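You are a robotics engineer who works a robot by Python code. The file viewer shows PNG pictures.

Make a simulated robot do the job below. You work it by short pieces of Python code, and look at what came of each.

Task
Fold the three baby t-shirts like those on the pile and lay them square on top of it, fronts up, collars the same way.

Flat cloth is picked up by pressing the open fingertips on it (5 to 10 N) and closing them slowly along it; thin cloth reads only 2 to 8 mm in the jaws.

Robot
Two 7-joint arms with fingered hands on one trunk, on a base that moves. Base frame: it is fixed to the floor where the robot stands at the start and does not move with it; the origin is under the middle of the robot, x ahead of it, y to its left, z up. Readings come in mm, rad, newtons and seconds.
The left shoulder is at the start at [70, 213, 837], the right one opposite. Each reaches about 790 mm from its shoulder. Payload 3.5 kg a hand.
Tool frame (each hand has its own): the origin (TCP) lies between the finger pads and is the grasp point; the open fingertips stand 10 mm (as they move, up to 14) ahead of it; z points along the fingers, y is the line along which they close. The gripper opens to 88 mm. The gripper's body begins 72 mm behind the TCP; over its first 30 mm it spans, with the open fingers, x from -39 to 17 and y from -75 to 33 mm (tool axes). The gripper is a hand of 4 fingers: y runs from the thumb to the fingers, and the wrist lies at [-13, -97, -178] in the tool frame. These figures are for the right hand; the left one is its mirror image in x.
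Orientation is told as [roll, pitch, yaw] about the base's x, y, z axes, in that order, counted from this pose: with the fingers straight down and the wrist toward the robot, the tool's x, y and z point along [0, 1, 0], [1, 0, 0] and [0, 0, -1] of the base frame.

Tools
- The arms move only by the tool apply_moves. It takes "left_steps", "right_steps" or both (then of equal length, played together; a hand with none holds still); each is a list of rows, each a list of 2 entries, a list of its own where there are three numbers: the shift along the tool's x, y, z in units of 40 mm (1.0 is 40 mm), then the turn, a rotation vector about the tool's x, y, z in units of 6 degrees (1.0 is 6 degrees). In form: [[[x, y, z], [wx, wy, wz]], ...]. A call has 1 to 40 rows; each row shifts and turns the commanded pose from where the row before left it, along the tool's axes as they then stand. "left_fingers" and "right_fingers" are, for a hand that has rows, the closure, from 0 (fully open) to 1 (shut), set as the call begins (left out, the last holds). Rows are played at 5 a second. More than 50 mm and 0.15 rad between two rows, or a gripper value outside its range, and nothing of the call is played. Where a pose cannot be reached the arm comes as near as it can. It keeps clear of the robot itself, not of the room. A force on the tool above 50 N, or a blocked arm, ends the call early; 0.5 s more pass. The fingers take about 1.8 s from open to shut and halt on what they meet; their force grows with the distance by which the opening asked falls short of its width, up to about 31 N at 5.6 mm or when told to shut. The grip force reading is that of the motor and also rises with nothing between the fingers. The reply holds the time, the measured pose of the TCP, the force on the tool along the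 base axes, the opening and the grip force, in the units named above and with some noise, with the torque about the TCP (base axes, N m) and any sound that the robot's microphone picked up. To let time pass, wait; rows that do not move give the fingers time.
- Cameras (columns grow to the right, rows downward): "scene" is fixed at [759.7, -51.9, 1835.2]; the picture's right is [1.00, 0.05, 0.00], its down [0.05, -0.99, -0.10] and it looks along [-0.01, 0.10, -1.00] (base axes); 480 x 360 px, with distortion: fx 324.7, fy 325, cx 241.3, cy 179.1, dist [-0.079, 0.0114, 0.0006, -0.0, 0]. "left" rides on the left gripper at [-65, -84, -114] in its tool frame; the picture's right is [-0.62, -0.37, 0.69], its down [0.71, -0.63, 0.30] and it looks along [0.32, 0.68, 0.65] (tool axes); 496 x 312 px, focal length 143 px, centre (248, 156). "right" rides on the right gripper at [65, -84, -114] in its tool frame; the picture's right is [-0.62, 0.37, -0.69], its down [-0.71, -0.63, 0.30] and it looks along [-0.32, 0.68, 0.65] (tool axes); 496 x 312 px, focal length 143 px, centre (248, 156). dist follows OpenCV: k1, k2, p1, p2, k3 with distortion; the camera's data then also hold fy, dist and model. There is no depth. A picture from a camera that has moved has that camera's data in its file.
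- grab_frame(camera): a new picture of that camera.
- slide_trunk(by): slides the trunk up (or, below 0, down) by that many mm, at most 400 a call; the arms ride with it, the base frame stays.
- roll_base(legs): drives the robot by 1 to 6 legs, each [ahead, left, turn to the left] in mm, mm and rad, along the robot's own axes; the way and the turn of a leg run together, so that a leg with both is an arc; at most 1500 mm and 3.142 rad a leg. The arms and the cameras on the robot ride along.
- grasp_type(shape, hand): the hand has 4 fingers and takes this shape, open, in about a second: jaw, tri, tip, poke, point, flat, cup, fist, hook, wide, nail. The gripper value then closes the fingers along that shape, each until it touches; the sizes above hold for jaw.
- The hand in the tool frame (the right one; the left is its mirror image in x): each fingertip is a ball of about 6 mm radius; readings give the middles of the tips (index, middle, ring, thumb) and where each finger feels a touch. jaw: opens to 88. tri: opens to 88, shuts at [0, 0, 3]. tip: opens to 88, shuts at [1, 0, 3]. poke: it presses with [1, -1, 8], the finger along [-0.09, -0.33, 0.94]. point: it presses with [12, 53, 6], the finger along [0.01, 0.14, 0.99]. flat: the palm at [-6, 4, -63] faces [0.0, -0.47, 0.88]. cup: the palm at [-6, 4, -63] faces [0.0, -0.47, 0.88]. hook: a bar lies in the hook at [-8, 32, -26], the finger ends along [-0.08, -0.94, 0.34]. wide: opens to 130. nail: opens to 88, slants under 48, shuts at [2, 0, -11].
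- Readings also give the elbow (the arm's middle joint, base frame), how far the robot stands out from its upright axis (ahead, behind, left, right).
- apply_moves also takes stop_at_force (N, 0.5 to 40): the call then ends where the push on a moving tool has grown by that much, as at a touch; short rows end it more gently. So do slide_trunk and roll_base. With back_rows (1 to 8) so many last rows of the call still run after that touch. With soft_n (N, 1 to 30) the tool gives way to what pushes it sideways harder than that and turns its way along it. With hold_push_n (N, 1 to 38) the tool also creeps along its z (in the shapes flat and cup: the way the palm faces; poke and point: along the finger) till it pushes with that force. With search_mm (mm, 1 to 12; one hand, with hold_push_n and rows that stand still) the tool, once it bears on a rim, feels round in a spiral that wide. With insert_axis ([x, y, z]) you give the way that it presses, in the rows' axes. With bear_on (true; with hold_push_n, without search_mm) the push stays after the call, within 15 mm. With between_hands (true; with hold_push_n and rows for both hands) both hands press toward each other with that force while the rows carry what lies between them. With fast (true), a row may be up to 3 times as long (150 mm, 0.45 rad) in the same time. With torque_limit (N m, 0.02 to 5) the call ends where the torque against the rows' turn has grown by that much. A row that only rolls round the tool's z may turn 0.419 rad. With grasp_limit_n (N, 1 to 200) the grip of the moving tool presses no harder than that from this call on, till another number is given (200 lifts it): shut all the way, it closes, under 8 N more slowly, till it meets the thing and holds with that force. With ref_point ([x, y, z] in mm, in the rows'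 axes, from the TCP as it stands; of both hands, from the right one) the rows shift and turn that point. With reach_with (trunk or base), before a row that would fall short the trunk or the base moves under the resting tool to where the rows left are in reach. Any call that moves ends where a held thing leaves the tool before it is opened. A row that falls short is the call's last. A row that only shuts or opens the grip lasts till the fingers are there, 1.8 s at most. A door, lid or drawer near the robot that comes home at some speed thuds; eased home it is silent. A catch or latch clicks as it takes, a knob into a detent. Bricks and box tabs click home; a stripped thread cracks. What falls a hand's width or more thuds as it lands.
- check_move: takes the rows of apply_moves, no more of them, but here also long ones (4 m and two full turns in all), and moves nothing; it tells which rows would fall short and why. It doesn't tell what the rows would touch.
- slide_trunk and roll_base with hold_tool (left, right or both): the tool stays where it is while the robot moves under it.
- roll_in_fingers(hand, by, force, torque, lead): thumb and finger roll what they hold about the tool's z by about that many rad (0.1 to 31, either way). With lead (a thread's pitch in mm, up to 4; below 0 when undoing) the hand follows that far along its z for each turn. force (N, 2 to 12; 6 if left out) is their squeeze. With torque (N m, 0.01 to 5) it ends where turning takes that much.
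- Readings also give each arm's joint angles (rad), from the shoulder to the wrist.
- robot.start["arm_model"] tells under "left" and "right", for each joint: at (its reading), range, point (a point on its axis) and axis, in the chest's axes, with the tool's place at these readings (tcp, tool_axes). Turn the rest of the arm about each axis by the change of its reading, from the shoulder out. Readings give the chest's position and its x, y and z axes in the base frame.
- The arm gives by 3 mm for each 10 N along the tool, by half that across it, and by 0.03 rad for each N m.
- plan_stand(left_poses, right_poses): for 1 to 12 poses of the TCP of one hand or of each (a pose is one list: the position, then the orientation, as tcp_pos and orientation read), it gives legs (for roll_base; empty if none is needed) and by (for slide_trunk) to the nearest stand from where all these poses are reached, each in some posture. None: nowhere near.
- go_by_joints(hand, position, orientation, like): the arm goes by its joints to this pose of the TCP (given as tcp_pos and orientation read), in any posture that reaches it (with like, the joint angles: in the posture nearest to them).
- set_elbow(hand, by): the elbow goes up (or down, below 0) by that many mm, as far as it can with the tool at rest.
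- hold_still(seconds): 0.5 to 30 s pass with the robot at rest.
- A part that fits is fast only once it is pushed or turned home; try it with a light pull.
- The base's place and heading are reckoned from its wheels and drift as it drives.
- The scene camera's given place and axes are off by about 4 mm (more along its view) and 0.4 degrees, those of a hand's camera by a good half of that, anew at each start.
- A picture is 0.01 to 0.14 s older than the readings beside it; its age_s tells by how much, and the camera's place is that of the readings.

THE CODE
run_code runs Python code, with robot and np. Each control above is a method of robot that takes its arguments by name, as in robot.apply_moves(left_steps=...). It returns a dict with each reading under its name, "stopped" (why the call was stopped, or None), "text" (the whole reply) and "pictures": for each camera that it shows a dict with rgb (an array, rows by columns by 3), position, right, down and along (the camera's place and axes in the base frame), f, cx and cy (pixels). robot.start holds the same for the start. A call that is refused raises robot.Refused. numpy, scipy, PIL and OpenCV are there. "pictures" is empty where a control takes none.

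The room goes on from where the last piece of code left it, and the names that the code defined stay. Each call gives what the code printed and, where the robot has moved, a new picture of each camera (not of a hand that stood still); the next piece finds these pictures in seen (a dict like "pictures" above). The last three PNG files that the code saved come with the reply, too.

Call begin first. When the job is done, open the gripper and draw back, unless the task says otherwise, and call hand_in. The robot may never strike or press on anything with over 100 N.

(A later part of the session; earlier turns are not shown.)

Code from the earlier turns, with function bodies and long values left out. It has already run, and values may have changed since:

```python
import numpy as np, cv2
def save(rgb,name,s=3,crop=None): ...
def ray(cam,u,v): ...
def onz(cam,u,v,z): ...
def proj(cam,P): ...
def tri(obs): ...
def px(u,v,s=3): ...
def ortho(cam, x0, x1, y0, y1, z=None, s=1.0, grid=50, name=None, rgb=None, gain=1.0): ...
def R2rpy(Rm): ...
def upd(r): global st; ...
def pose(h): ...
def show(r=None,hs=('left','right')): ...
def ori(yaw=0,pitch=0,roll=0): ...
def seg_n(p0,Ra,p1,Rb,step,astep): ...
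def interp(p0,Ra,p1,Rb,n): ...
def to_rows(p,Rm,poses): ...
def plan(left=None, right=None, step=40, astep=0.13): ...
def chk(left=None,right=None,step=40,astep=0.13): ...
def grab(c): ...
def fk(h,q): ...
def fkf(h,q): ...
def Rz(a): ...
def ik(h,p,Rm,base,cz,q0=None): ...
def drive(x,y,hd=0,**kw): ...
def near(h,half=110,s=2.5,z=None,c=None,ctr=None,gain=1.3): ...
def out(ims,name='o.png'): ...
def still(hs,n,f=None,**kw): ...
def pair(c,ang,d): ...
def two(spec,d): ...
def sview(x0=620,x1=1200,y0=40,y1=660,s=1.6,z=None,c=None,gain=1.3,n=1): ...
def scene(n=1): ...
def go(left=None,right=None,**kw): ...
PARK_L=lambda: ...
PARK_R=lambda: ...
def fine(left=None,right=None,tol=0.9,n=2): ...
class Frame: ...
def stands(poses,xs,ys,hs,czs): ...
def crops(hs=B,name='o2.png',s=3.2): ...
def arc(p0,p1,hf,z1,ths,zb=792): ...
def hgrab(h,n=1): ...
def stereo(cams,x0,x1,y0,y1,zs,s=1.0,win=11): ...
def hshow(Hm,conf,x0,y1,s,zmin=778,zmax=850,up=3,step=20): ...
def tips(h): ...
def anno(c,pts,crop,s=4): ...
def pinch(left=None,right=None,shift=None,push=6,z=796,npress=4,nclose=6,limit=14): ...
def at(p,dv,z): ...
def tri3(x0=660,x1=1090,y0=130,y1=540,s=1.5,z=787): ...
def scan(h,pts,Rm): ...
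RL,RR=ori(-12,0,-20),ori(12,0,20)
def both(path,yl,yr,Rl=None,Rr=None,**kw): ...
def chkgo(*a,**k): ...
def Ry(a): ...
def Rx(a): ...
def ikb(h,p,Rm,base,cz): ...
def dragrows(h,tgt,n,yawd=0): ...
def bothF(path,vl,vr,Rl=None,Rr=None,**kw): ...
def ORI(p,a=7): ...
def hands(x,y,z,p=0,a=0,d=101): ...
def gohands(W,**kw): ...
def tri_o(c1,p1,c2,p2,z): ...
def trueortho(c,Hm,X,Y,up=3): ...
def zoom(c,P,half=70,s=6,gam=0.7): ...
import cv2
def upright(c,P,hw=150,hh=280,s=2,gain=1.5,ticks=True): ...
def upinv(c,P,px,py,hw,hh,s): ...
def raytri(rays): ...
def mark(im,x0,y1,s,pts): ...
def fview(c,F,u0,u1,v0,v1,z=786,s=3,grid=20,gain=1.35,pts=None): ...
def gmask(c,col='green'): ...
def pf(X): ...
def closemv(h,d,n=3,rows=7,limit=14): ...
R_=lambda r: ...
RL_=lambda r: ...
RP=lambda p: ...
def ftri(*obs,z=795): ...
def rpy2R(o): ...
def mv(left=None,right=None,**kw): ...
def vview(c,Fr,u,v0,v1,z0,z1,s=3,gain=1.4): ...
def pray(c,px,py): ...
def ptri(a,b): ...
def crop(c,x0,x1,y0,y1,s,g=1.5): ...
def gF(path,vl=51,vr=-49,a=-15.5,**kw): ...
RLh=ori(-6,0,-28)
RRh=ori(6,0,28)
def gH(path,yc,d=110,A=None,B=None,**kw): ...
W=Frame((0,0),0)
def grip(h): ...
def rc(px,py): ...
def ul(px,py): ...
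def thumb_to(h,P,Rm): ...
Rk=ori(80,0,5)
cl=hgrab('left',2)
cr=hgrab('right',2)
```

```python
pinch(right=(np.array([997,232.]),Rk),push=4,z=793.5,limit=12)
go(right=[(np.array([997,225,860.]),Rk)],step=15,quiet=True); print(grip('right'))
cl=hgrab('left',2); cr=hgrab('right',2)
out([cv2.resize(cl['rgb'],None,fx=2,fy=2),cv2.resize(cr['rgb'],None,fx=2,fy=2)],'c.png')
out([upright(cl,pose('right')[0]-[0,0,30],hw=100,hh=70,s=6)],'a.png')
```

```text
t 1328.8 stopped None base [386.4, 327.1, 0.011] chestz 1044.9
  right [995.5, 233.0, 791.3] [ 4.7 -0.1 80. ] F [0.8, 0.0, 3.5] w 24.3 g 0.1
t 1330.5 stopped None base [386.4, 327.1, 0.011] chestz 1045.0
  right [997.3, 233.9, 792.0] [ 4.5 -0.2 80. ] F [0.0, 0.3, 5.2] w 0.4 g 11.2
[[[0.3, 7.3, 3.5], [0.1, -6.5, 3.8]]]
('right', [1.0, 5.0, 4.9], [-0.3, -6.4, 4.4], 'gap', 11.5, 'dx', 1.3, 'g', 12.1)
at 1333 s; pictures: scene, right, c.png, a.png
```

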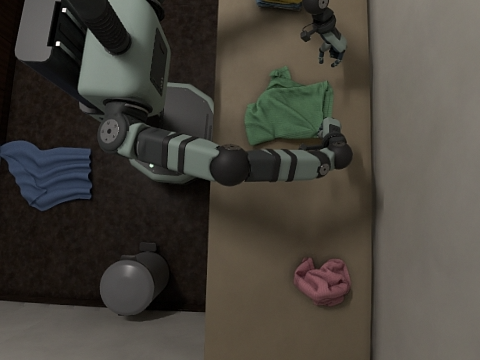

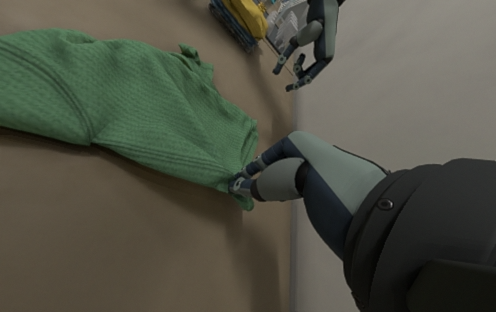

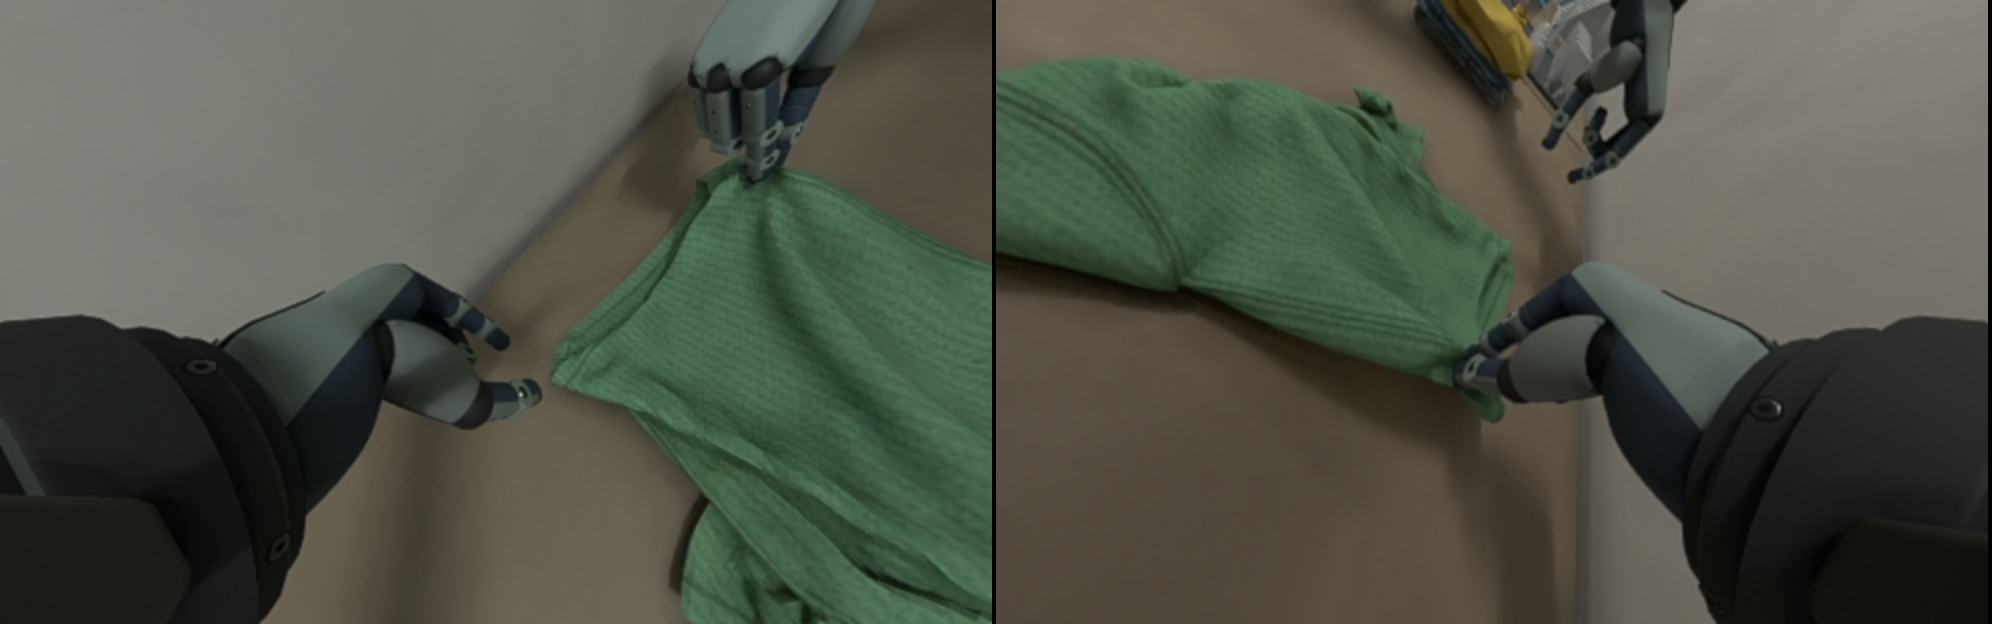

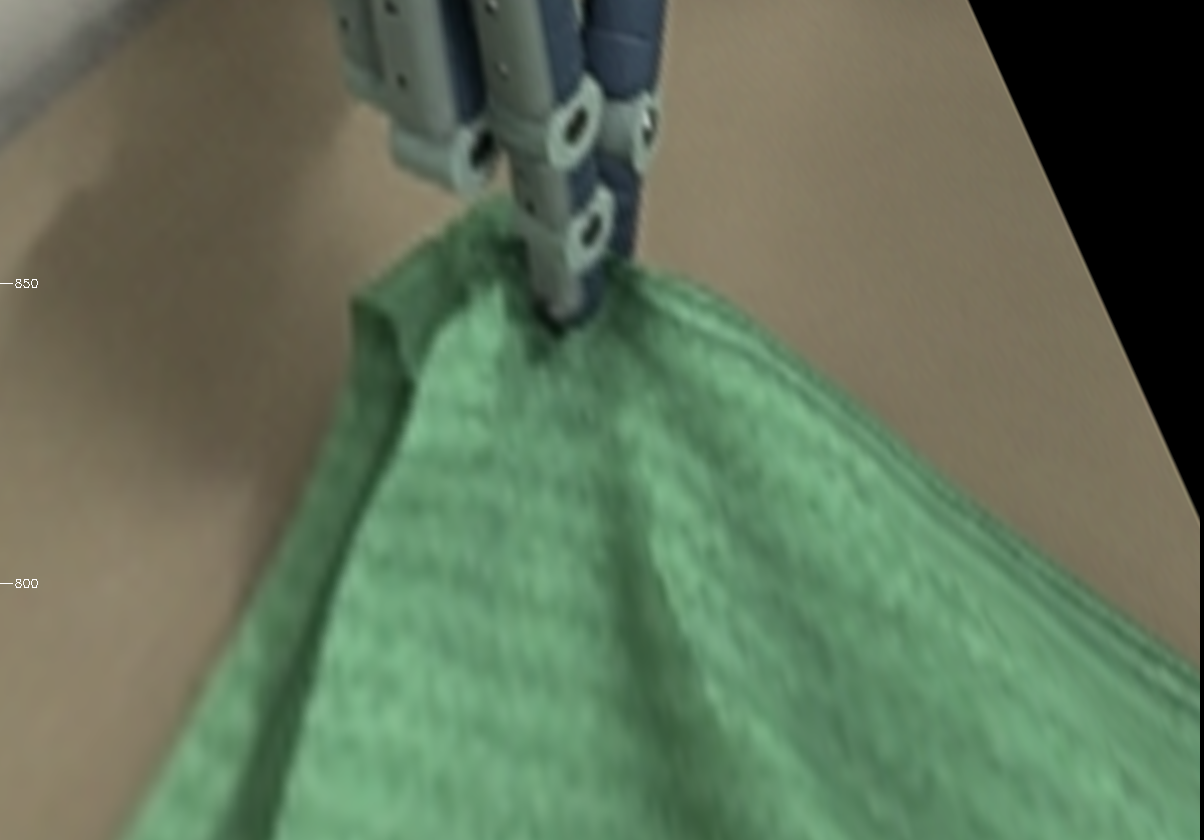

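```python
go(left=[(np.array([950,470,950.]),RL),(np.array([880,500,980.]),RL)],right=[(np.array([960,240,950.]),ori(80,0,5)),(np.array([900,240,1030.]),ori(80,0,5))],step=20,quiet=True); print(grip('right'))
upd(robot.slide_trunk(by=200)); print(grip('right'))
drive(340,335,0); upd(robot.hold_still(seconds=1)); show(); print(grip('right'))
cl=hgrab('left',2); cr=hgrab('right',2)
out([cv2.resize(cl['rgb'],None,fx=2,fy=2),cv2.resize(cr['rgb'],None,fx=2,fy=2)],'c.png')
out([upright(cl,np.array([855,250,1030.]),hw=140,hh=220,s=2.3),ortho(scene(2),740,980,130,400,s=3.5,z=1000,gain=1.4)],'a.png')
```

```text
('right', [1.0, 5.0, 4.9], [-0.3, -6.4, 4.4], 'gap', 11.5, 'dx', 1.3, 'g', 11.9)
('right', [1.0, 5.0, 4.9], [-0.3, -6.4, 4.4], 'gap', 11.5, 'dx', 1.3, 'g', 12.4)
base [343.3, 338.3, 0.011] None
t 1344.1 stopped None base [343.6, 338.3, 0.011] chestz 1242.6
  left [834.4, 509.7, 1177.4] [-19.8   0.  -12.2] F [0.6, -0.6, 1.0] w 21.5 g 0.0
  right [854.1, 249.2, 1231.2] [ 5.2  0.1 80. ] F [-0.4, -0.4, -0.6] w 0.4 g 11.9
('right', [1.0, 5.0, 4.9], [-0.3, -6.4, 4.4], 'gap', 11.5, 'dx', 1.3, 'g', 11.9)
at 1345 s; pictures: scene, right, left, c.png, a.png
```

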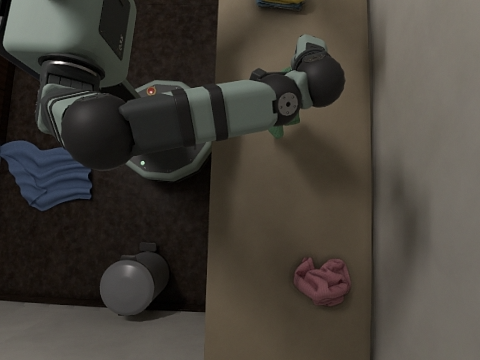

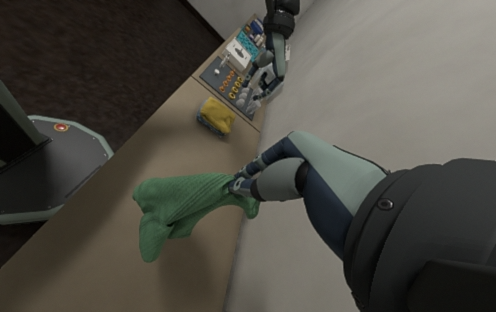

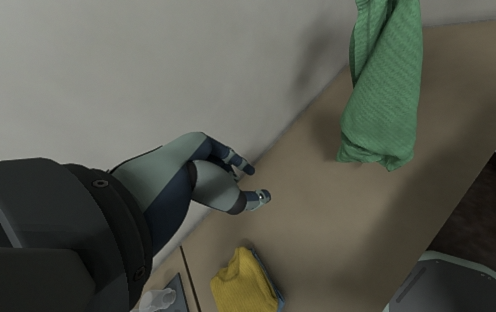

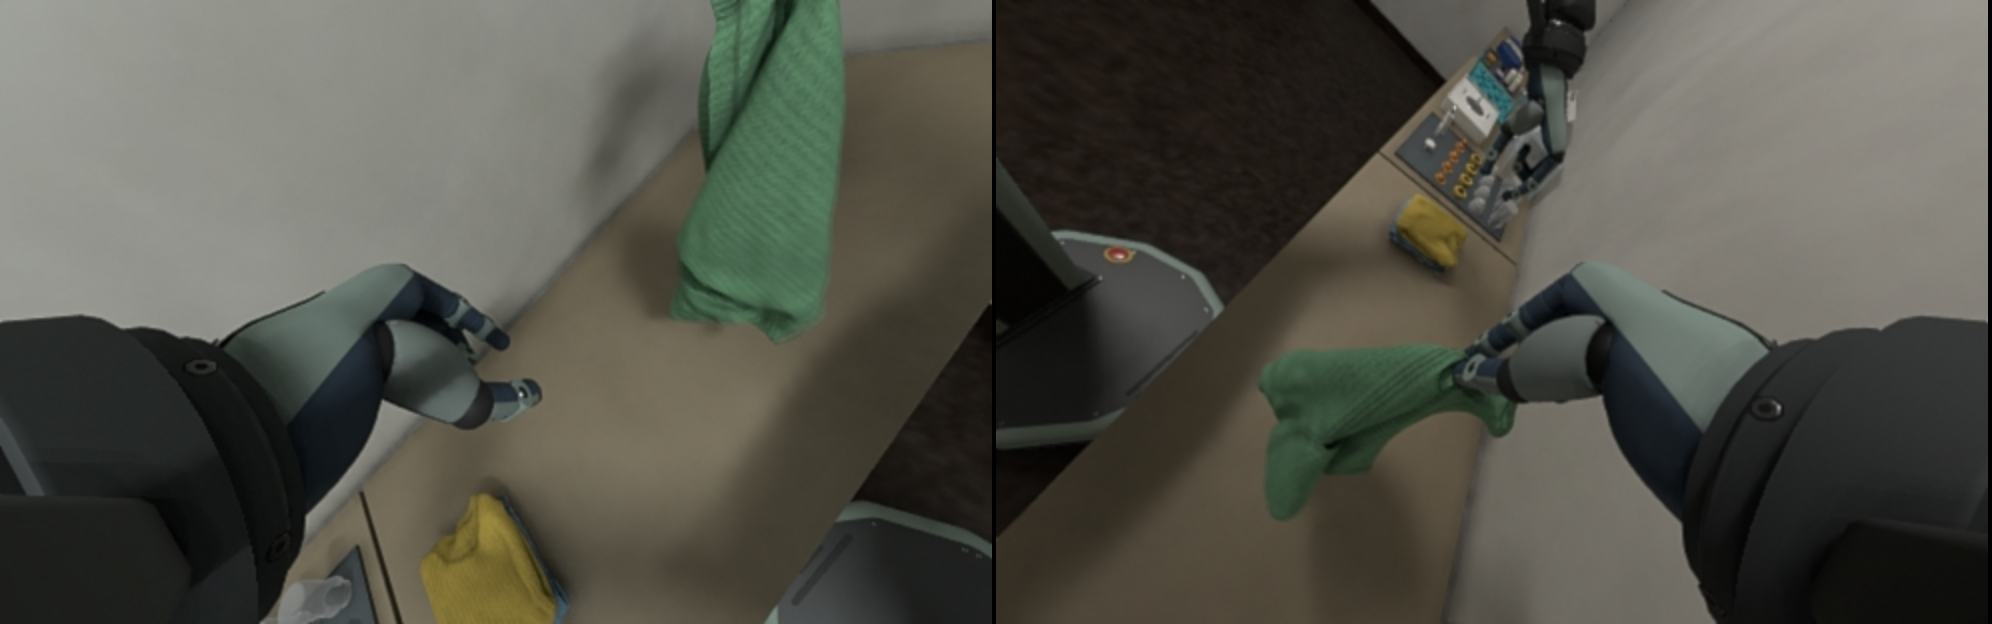

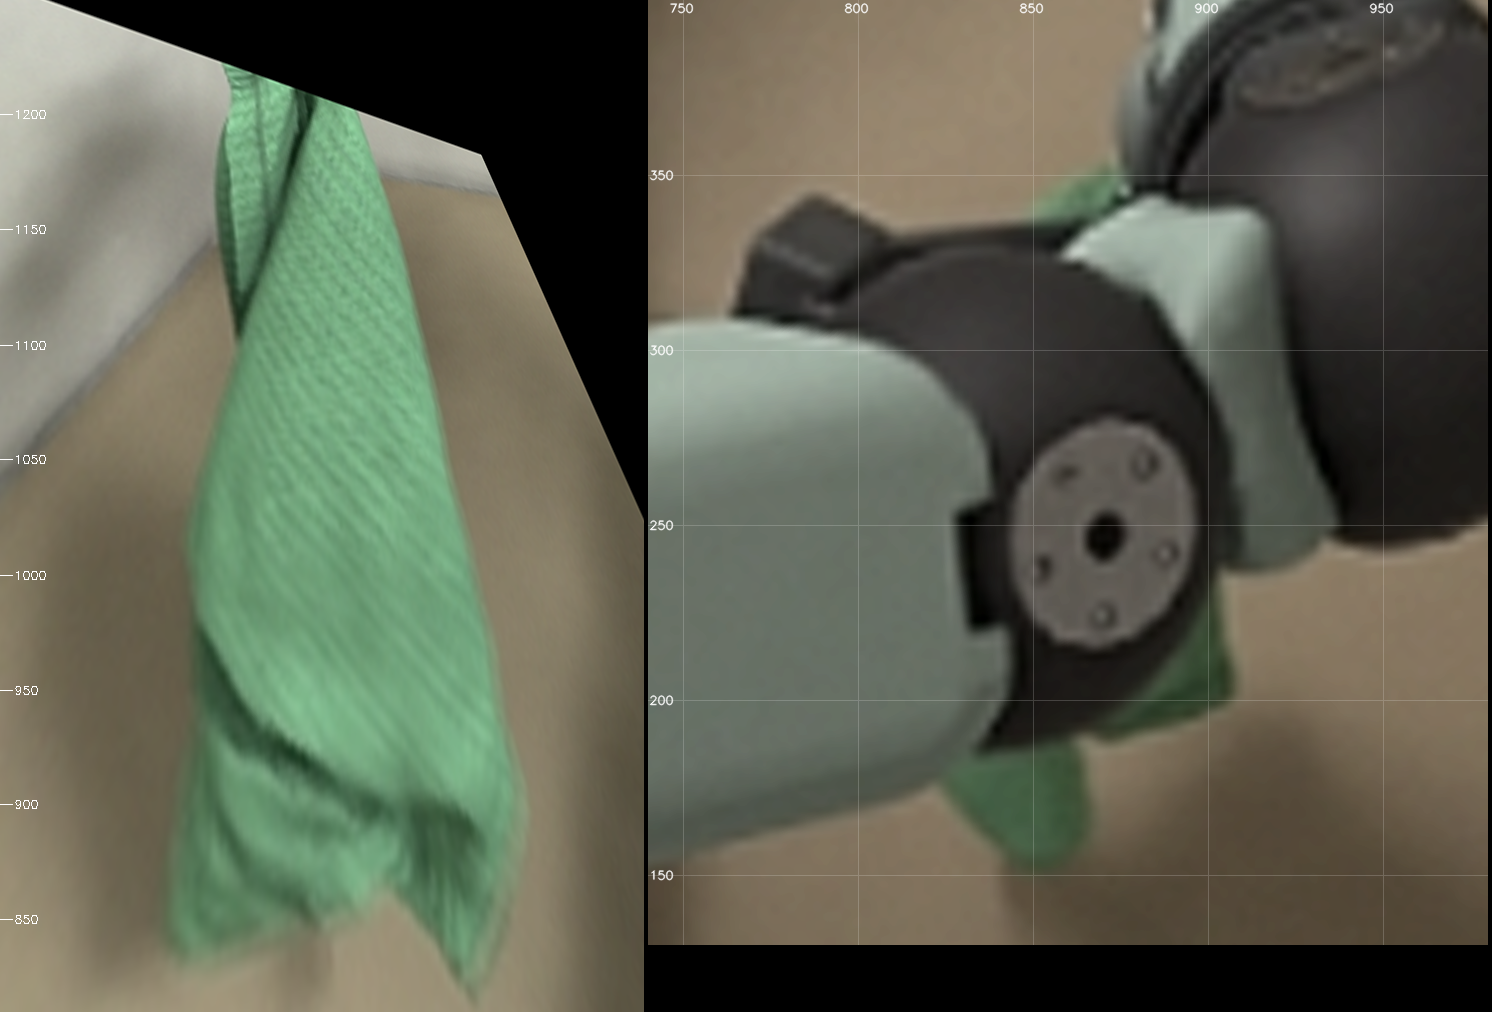

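```python
Pr_=np.array([795,205,1228.])
for s_ in ([(Pr_,ori(110,-10,12))],[(Pr_,ori(140,-5,5))],[(Pr_,ori(175,0,0))]):
    go(right=s_,step=20,astep=0.11,quiet=True); print(grip('right'))
go(left=[(np.array([800,440,1080.]),ori(0,0,-45)),(np.array([780,390,1020.]),ori(25,0,-60))],step=25,lf=0.6,quiet=True); show(); print(grip('right'))
cl=hgrab('left',2); cr=hgrab('right',2)
Pq=np.array([800,240,1020.])
out([upright(cl,Pq,hw=110,hh=120,s=4),crop(cr,120,300,150,310,5.5)],'a.png')
out([cv2.resize(cl['rgb'],None,fx=2,fy=2),cv2.resize(cr['rgb'],None,fx=2,fy=2)],'c.png')
```

```text
('right', [0.3, 3.9, 3.7], [-0.3, -6.4, 4.4], 'gap', 10.3, 'dx', 0.6, 'g', 12.0)
('right', [0.3, 3.9, 3.7], [0.3, -5.8, 4.3], 'gap', 9.7, 'dx', 0.0, 'g', 11.6)
('right', [0.3, 3.9, 3.7], [0.3, -5.8, 4.3], 'gap', 9.7, 'dx', 0.0, 'g', 12.3)
t 1356.0 stopped None base [343.6, 338.3, 0.011] chestz 1241.5
  left [780.3, 390.1, 1020.6] [-60.   -0.1  25. ] F [0.2, -0.1, -0.5] w 31.7 g 0.1
  right [795.8, 204.3, 1228.6] [  0.2  -0.2 174.9] F [0.0, -0.1, -0.2] w 0.4 g 12.3
('right', [0.3, 3.9, 3.7], [0.3, -5.8, 4.3], 'gap', 9.7, 'dx', 0.0, 'g', 12.3)
at 1356 s; pictures: scene, right, left, a.png, c.png
```

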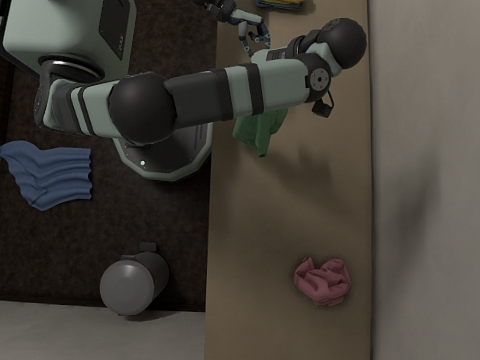

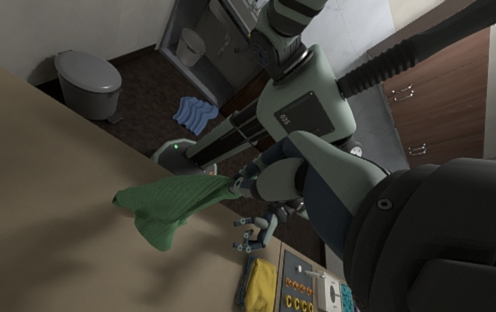

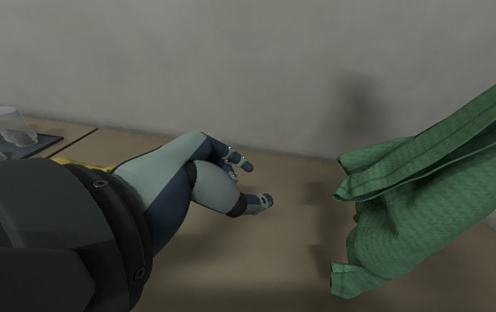

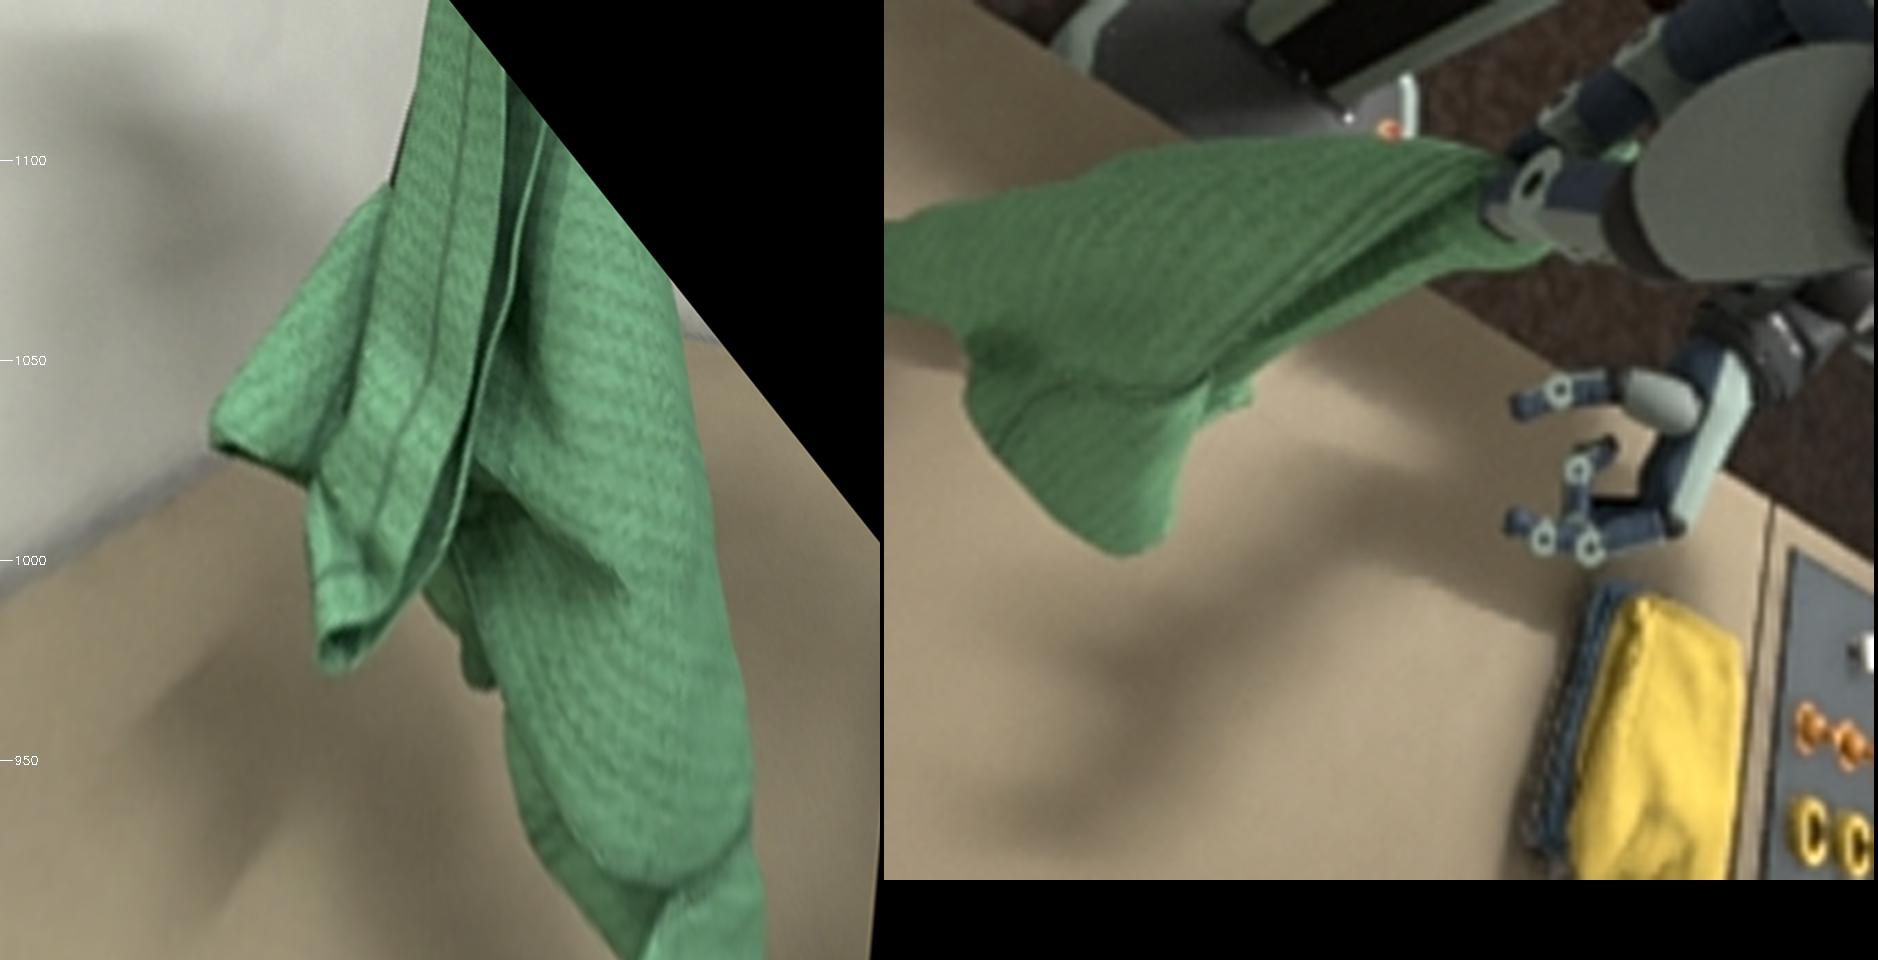

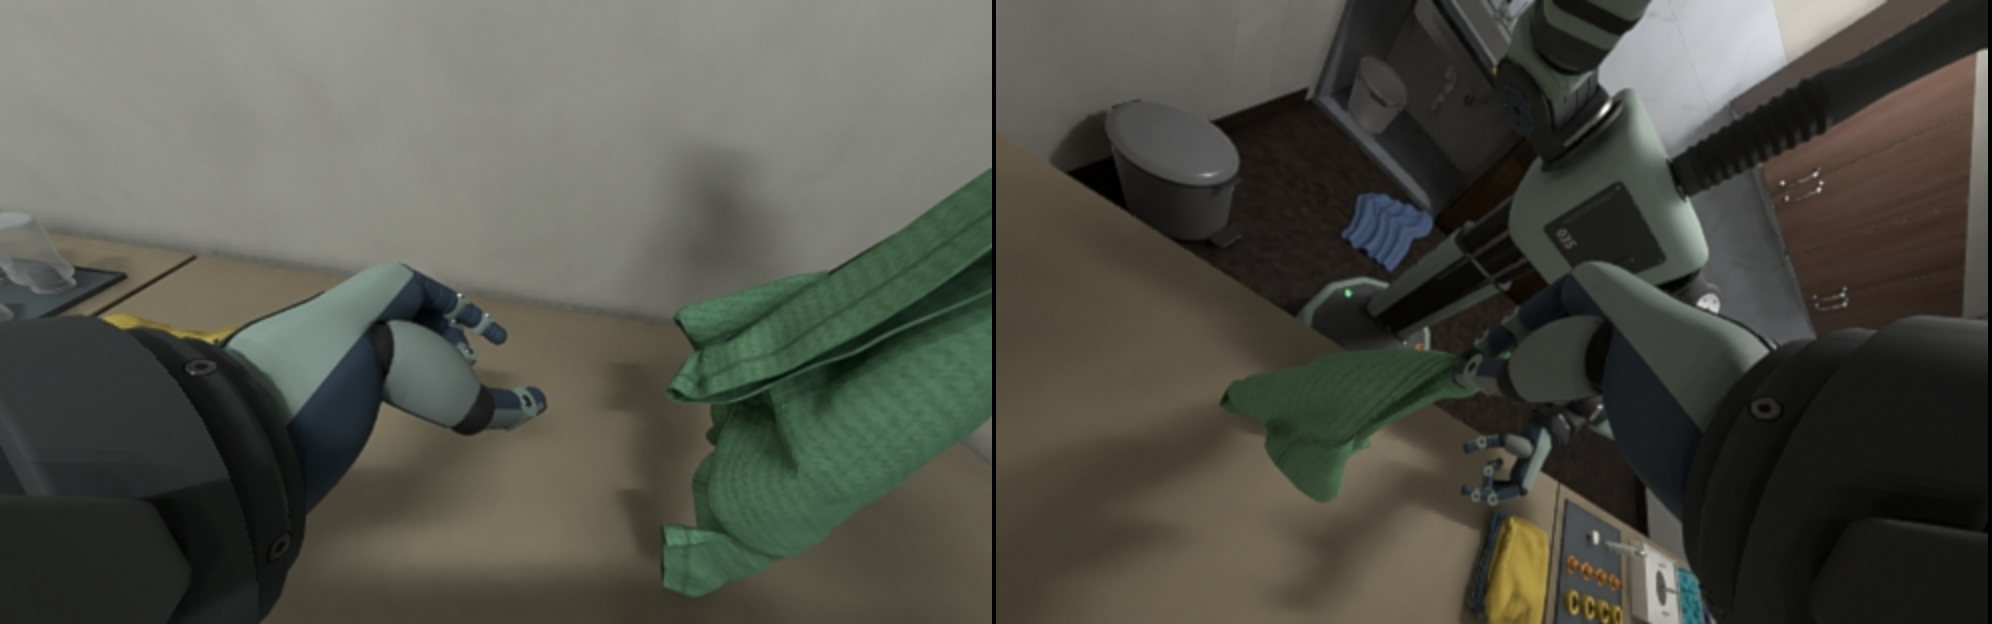

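```python
X_,e=raytri([ul(340,662),rc(1250,400)]); print(X_,e)
cl0=cl
Rl_=ori(22,0,-60)
go(left=[(np.array([812,305,1010.]),Rl_)],step=20,quiet=True); print(grip('right'))
cl=hgrab('left',2); cr=hgrab('right',2)
out([crop(cl,210,350,130,260,6.5),crop(cr,130,250,170,280,8)],'a.png'); print(tips('left'))
```

```text
[809.5 266.5 986.7] [0.1, 0.1]
('right', [0.3, 3.9, 3.7], [0.3, -5.8, 4.3], 'gap', 9.7, 'dx', 0.0, 'g', 12.3)
[[ 835.63034783  308.49213556 1008.11110674]
 [ 792.59397043  291.94147053 1008.03556363]]
at 1358 s; pictures: scene, left, a.png
```

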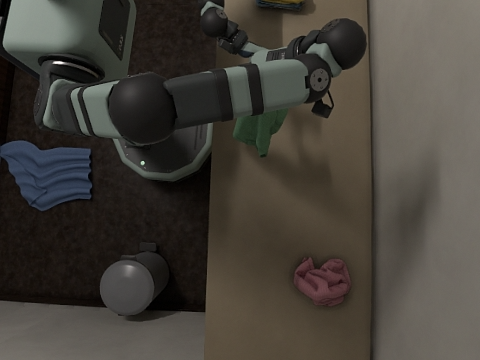

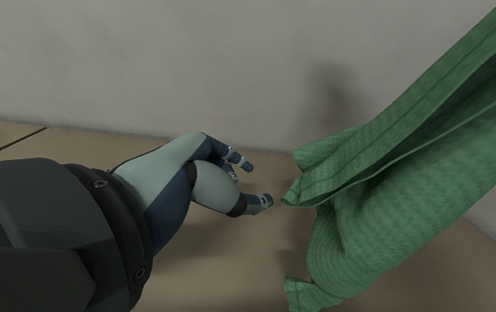

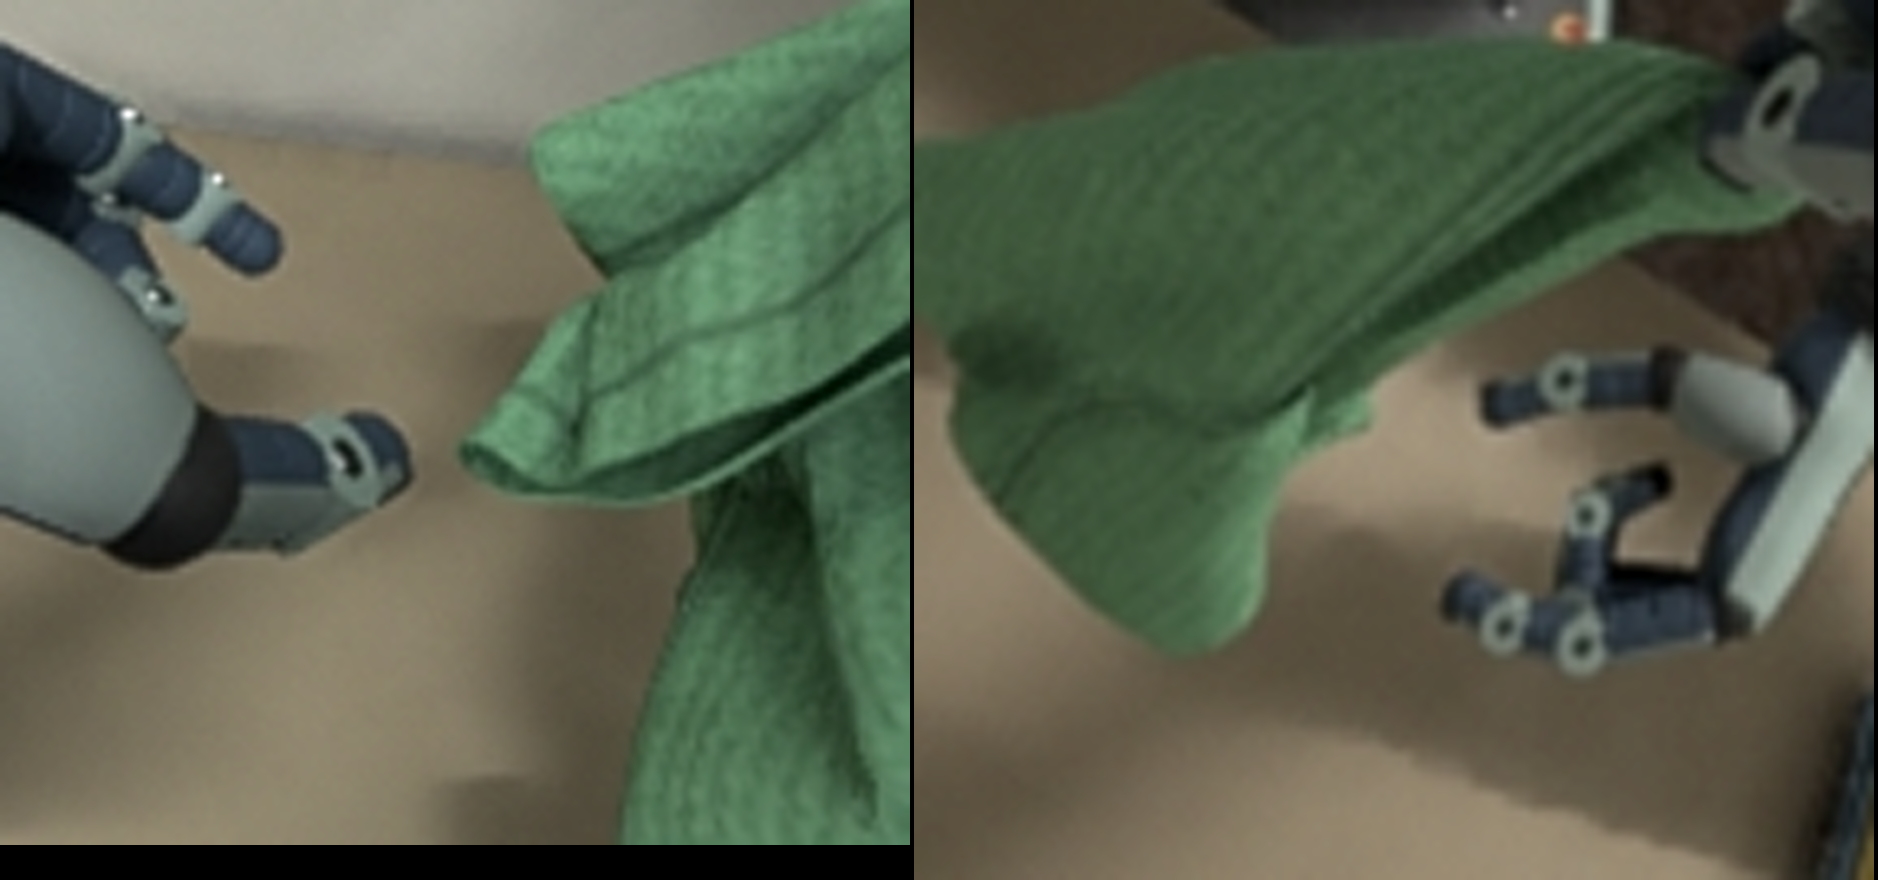

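```python
def lc(px,py): return pray(cl,210+px/6.5,130+py/6.5)
def u0(px,py): return upinv(cl0,Pq,px,py,110,120,4)
def rc2(px,py): return pray(cr,130+(px-914)/8,170+py/8)
print('corner',raytri([lc(472,455),u0(338,660),rc2(1368,415)]))
print('seam x hemline',raytri([lc(520,398),u0(335,575)]))
print('hemline kink',raytri([lc(600,390),u0(378,515)]))
print('far bottom',raytri([lc(590,295),u0(312,485)]))
print('edge mid',raytri([lc(700,430),u0(445,470)]))
```

```text
corner (array([809.3, 266.1, 988. ]), [1.6, 1.2, 2.3])
seam x hemline (array([ 814.7,  261.9, 1002. ]), [0.7, 0.7])
hemline kink (array([ 806.1,  256.2, 1016.4]), [0.6, 0.6])
far bottom (array([ 837.6,  244.8, 1008.3]), [1.4, 1.4])
edge mid (array([ 787.5,  255.1, 1032.3]), [0.6, 0.6])
at 1358 s; pictures: none, as the robot has not moved
```

```python
Rl_=ori(35,0,-62)
go(left=[(np.array([815,300,1010.]),Rl_)],right=[(Pr_,ori(140,0,0))],step=20,astep=0.08,quiet=True); upd(robot.hold_still(seconds=1.5)); print(grip('right'))
cl0=hgrab('left',1)
go(left=[(np.array([825,278,1005.]),Rl_)],step=20,quiet=True)
cl=hgrab('left',2); cr=hgrab('right',2)
out([crop(cl0,220,360,130,260,5),crop(cl,210,350,130,260,5),crop(cr,130,230,170,280,5.5)],'a.png'); print(tips('left'))
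```

```text
('right', [0.3, 3.9, 3.7], [0.3, -5.8, 4.3], 'gap', 9.7, 'dx', 0.0, 'g', 11.9)
[[ 845.13236807  288.91049979 1003.69364882]
 [ 807.03630078  262.93886046 1003.22077708]]
at 1364 s; pictures: scene, right, left, a.png
```

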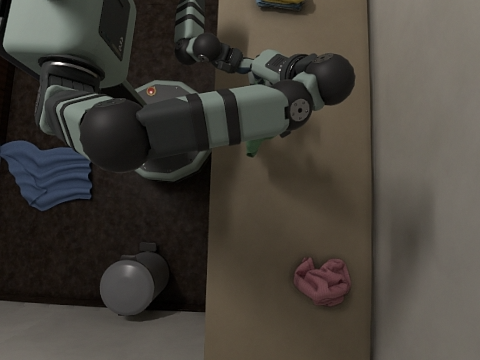

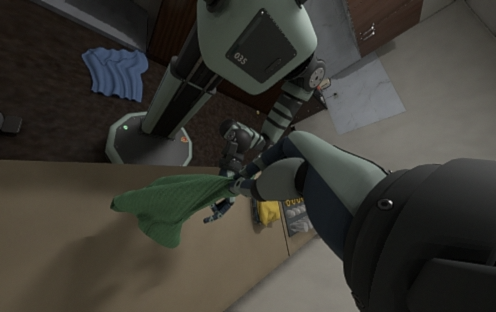

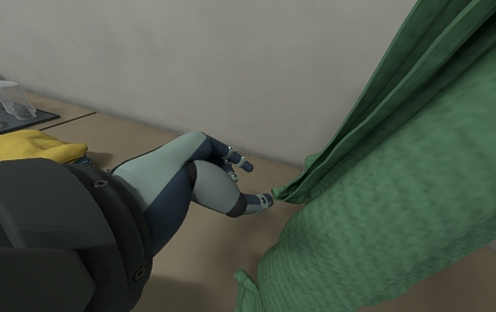

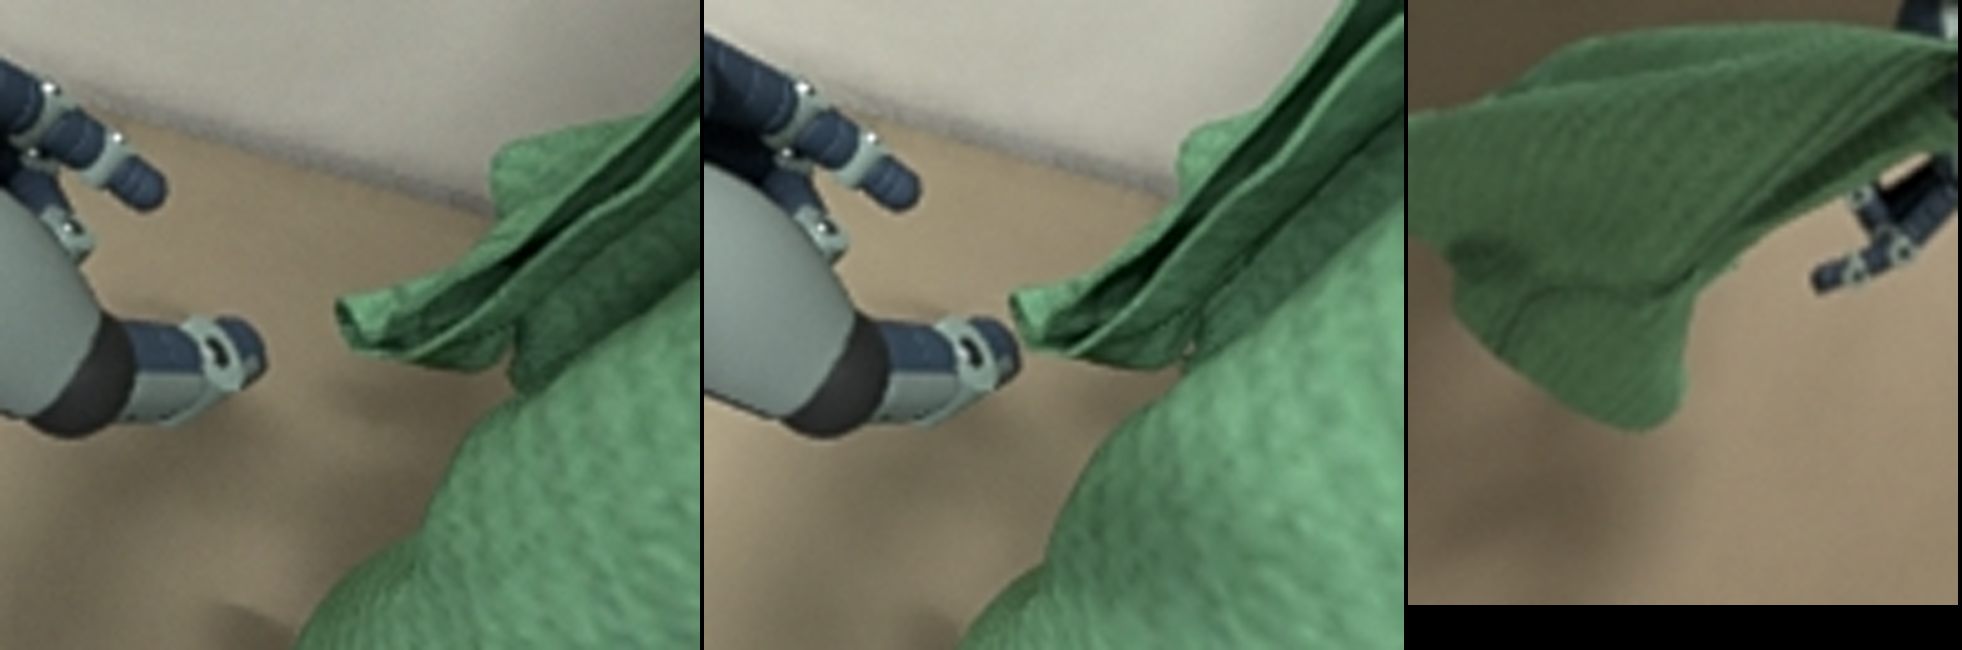

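```python
X_,e=raytri([pray(cl0,289,194),pray(cl,273.2,193)]); print(X_,e)
G=(X_+np.array([842,247,988.]))/2+np.array([-2,-6,20])
go(left=[(G,Rl_)],step=10,quiet=True); fine(left=(G,Rl_))
cl=hgrab('left',2); cr=hgrab('right',1)
out([crop(cl,200,340,120,250,6.5),crop(cr,130,230,170,280,7)],'a.png'); print(tips('left'))
```

```text
[843.1 251.1 978.8] [1.1, 1.1]
[[ 860.41281671  253.94178715 1002.01717924]
 [ 822.10971533  228.27376784 1001.72527223]]
at 1366 s; pictures: scene, left, a.png
```

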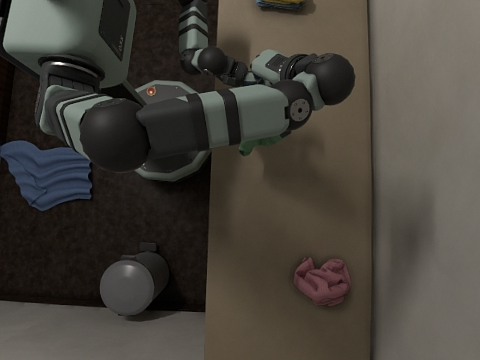

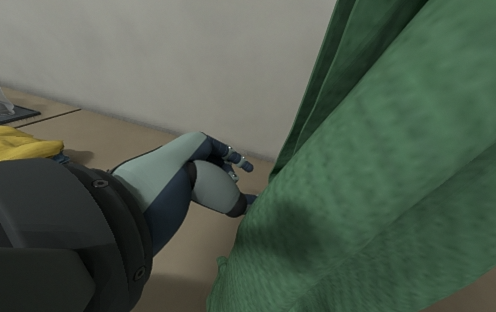

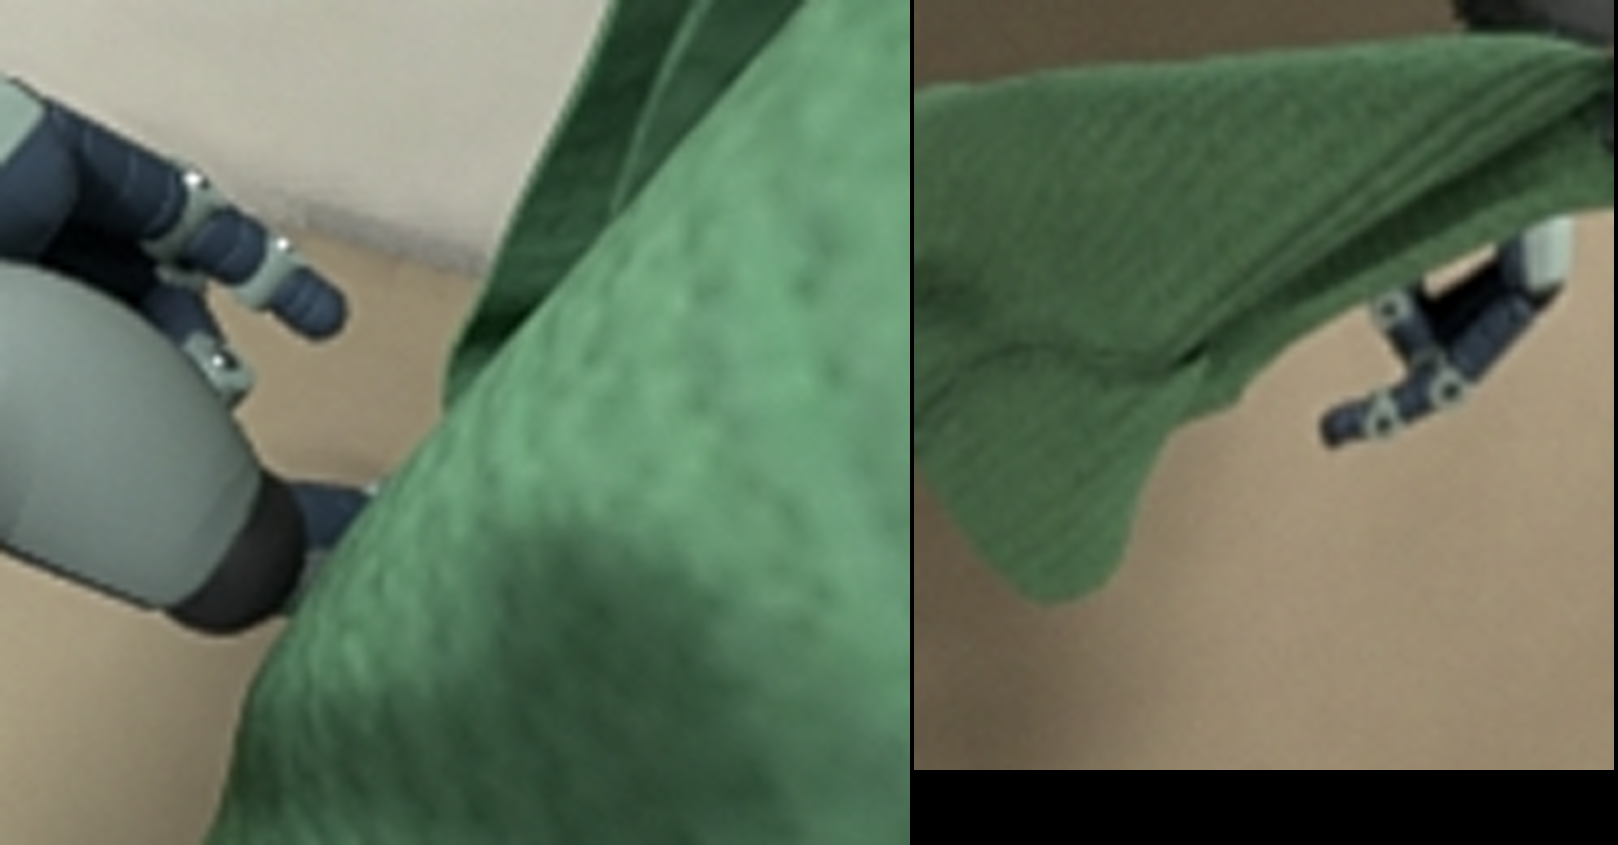

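```python
go(left=[(np.array([828,285,1000.]),Rl_)],step=12,quiet=True); upd(robot.hold_still(seconds=1.5)); print(grip('right'))
cl0=hgrab('left',1)
Rl_=ori(15,0,-72)
go(left=[(np.array([845,280,992.]),Rl_)],step=12,quiet=True)
cl=hgrab('left',2); cr=hgrab('right',1)
out([crop(cl0,220,360,130,260,5),crop(cl,210,350,130,260,5),crop(cr,130,230,170,280,5.5)],'a.png'); print(tips('left'))
```

```text
('right', [0.3, 3.9, 3.7], [-1.3, -5.9, 3.6], 'gap', 9.9, 'dx', 1.6, 'g', 11.5)
[[867.11515391 281.58094578 992.40713375]
 [822.37144242 270.44656667 992.11407306]]
at 1371 s; pictures: scene, left, a.png
```

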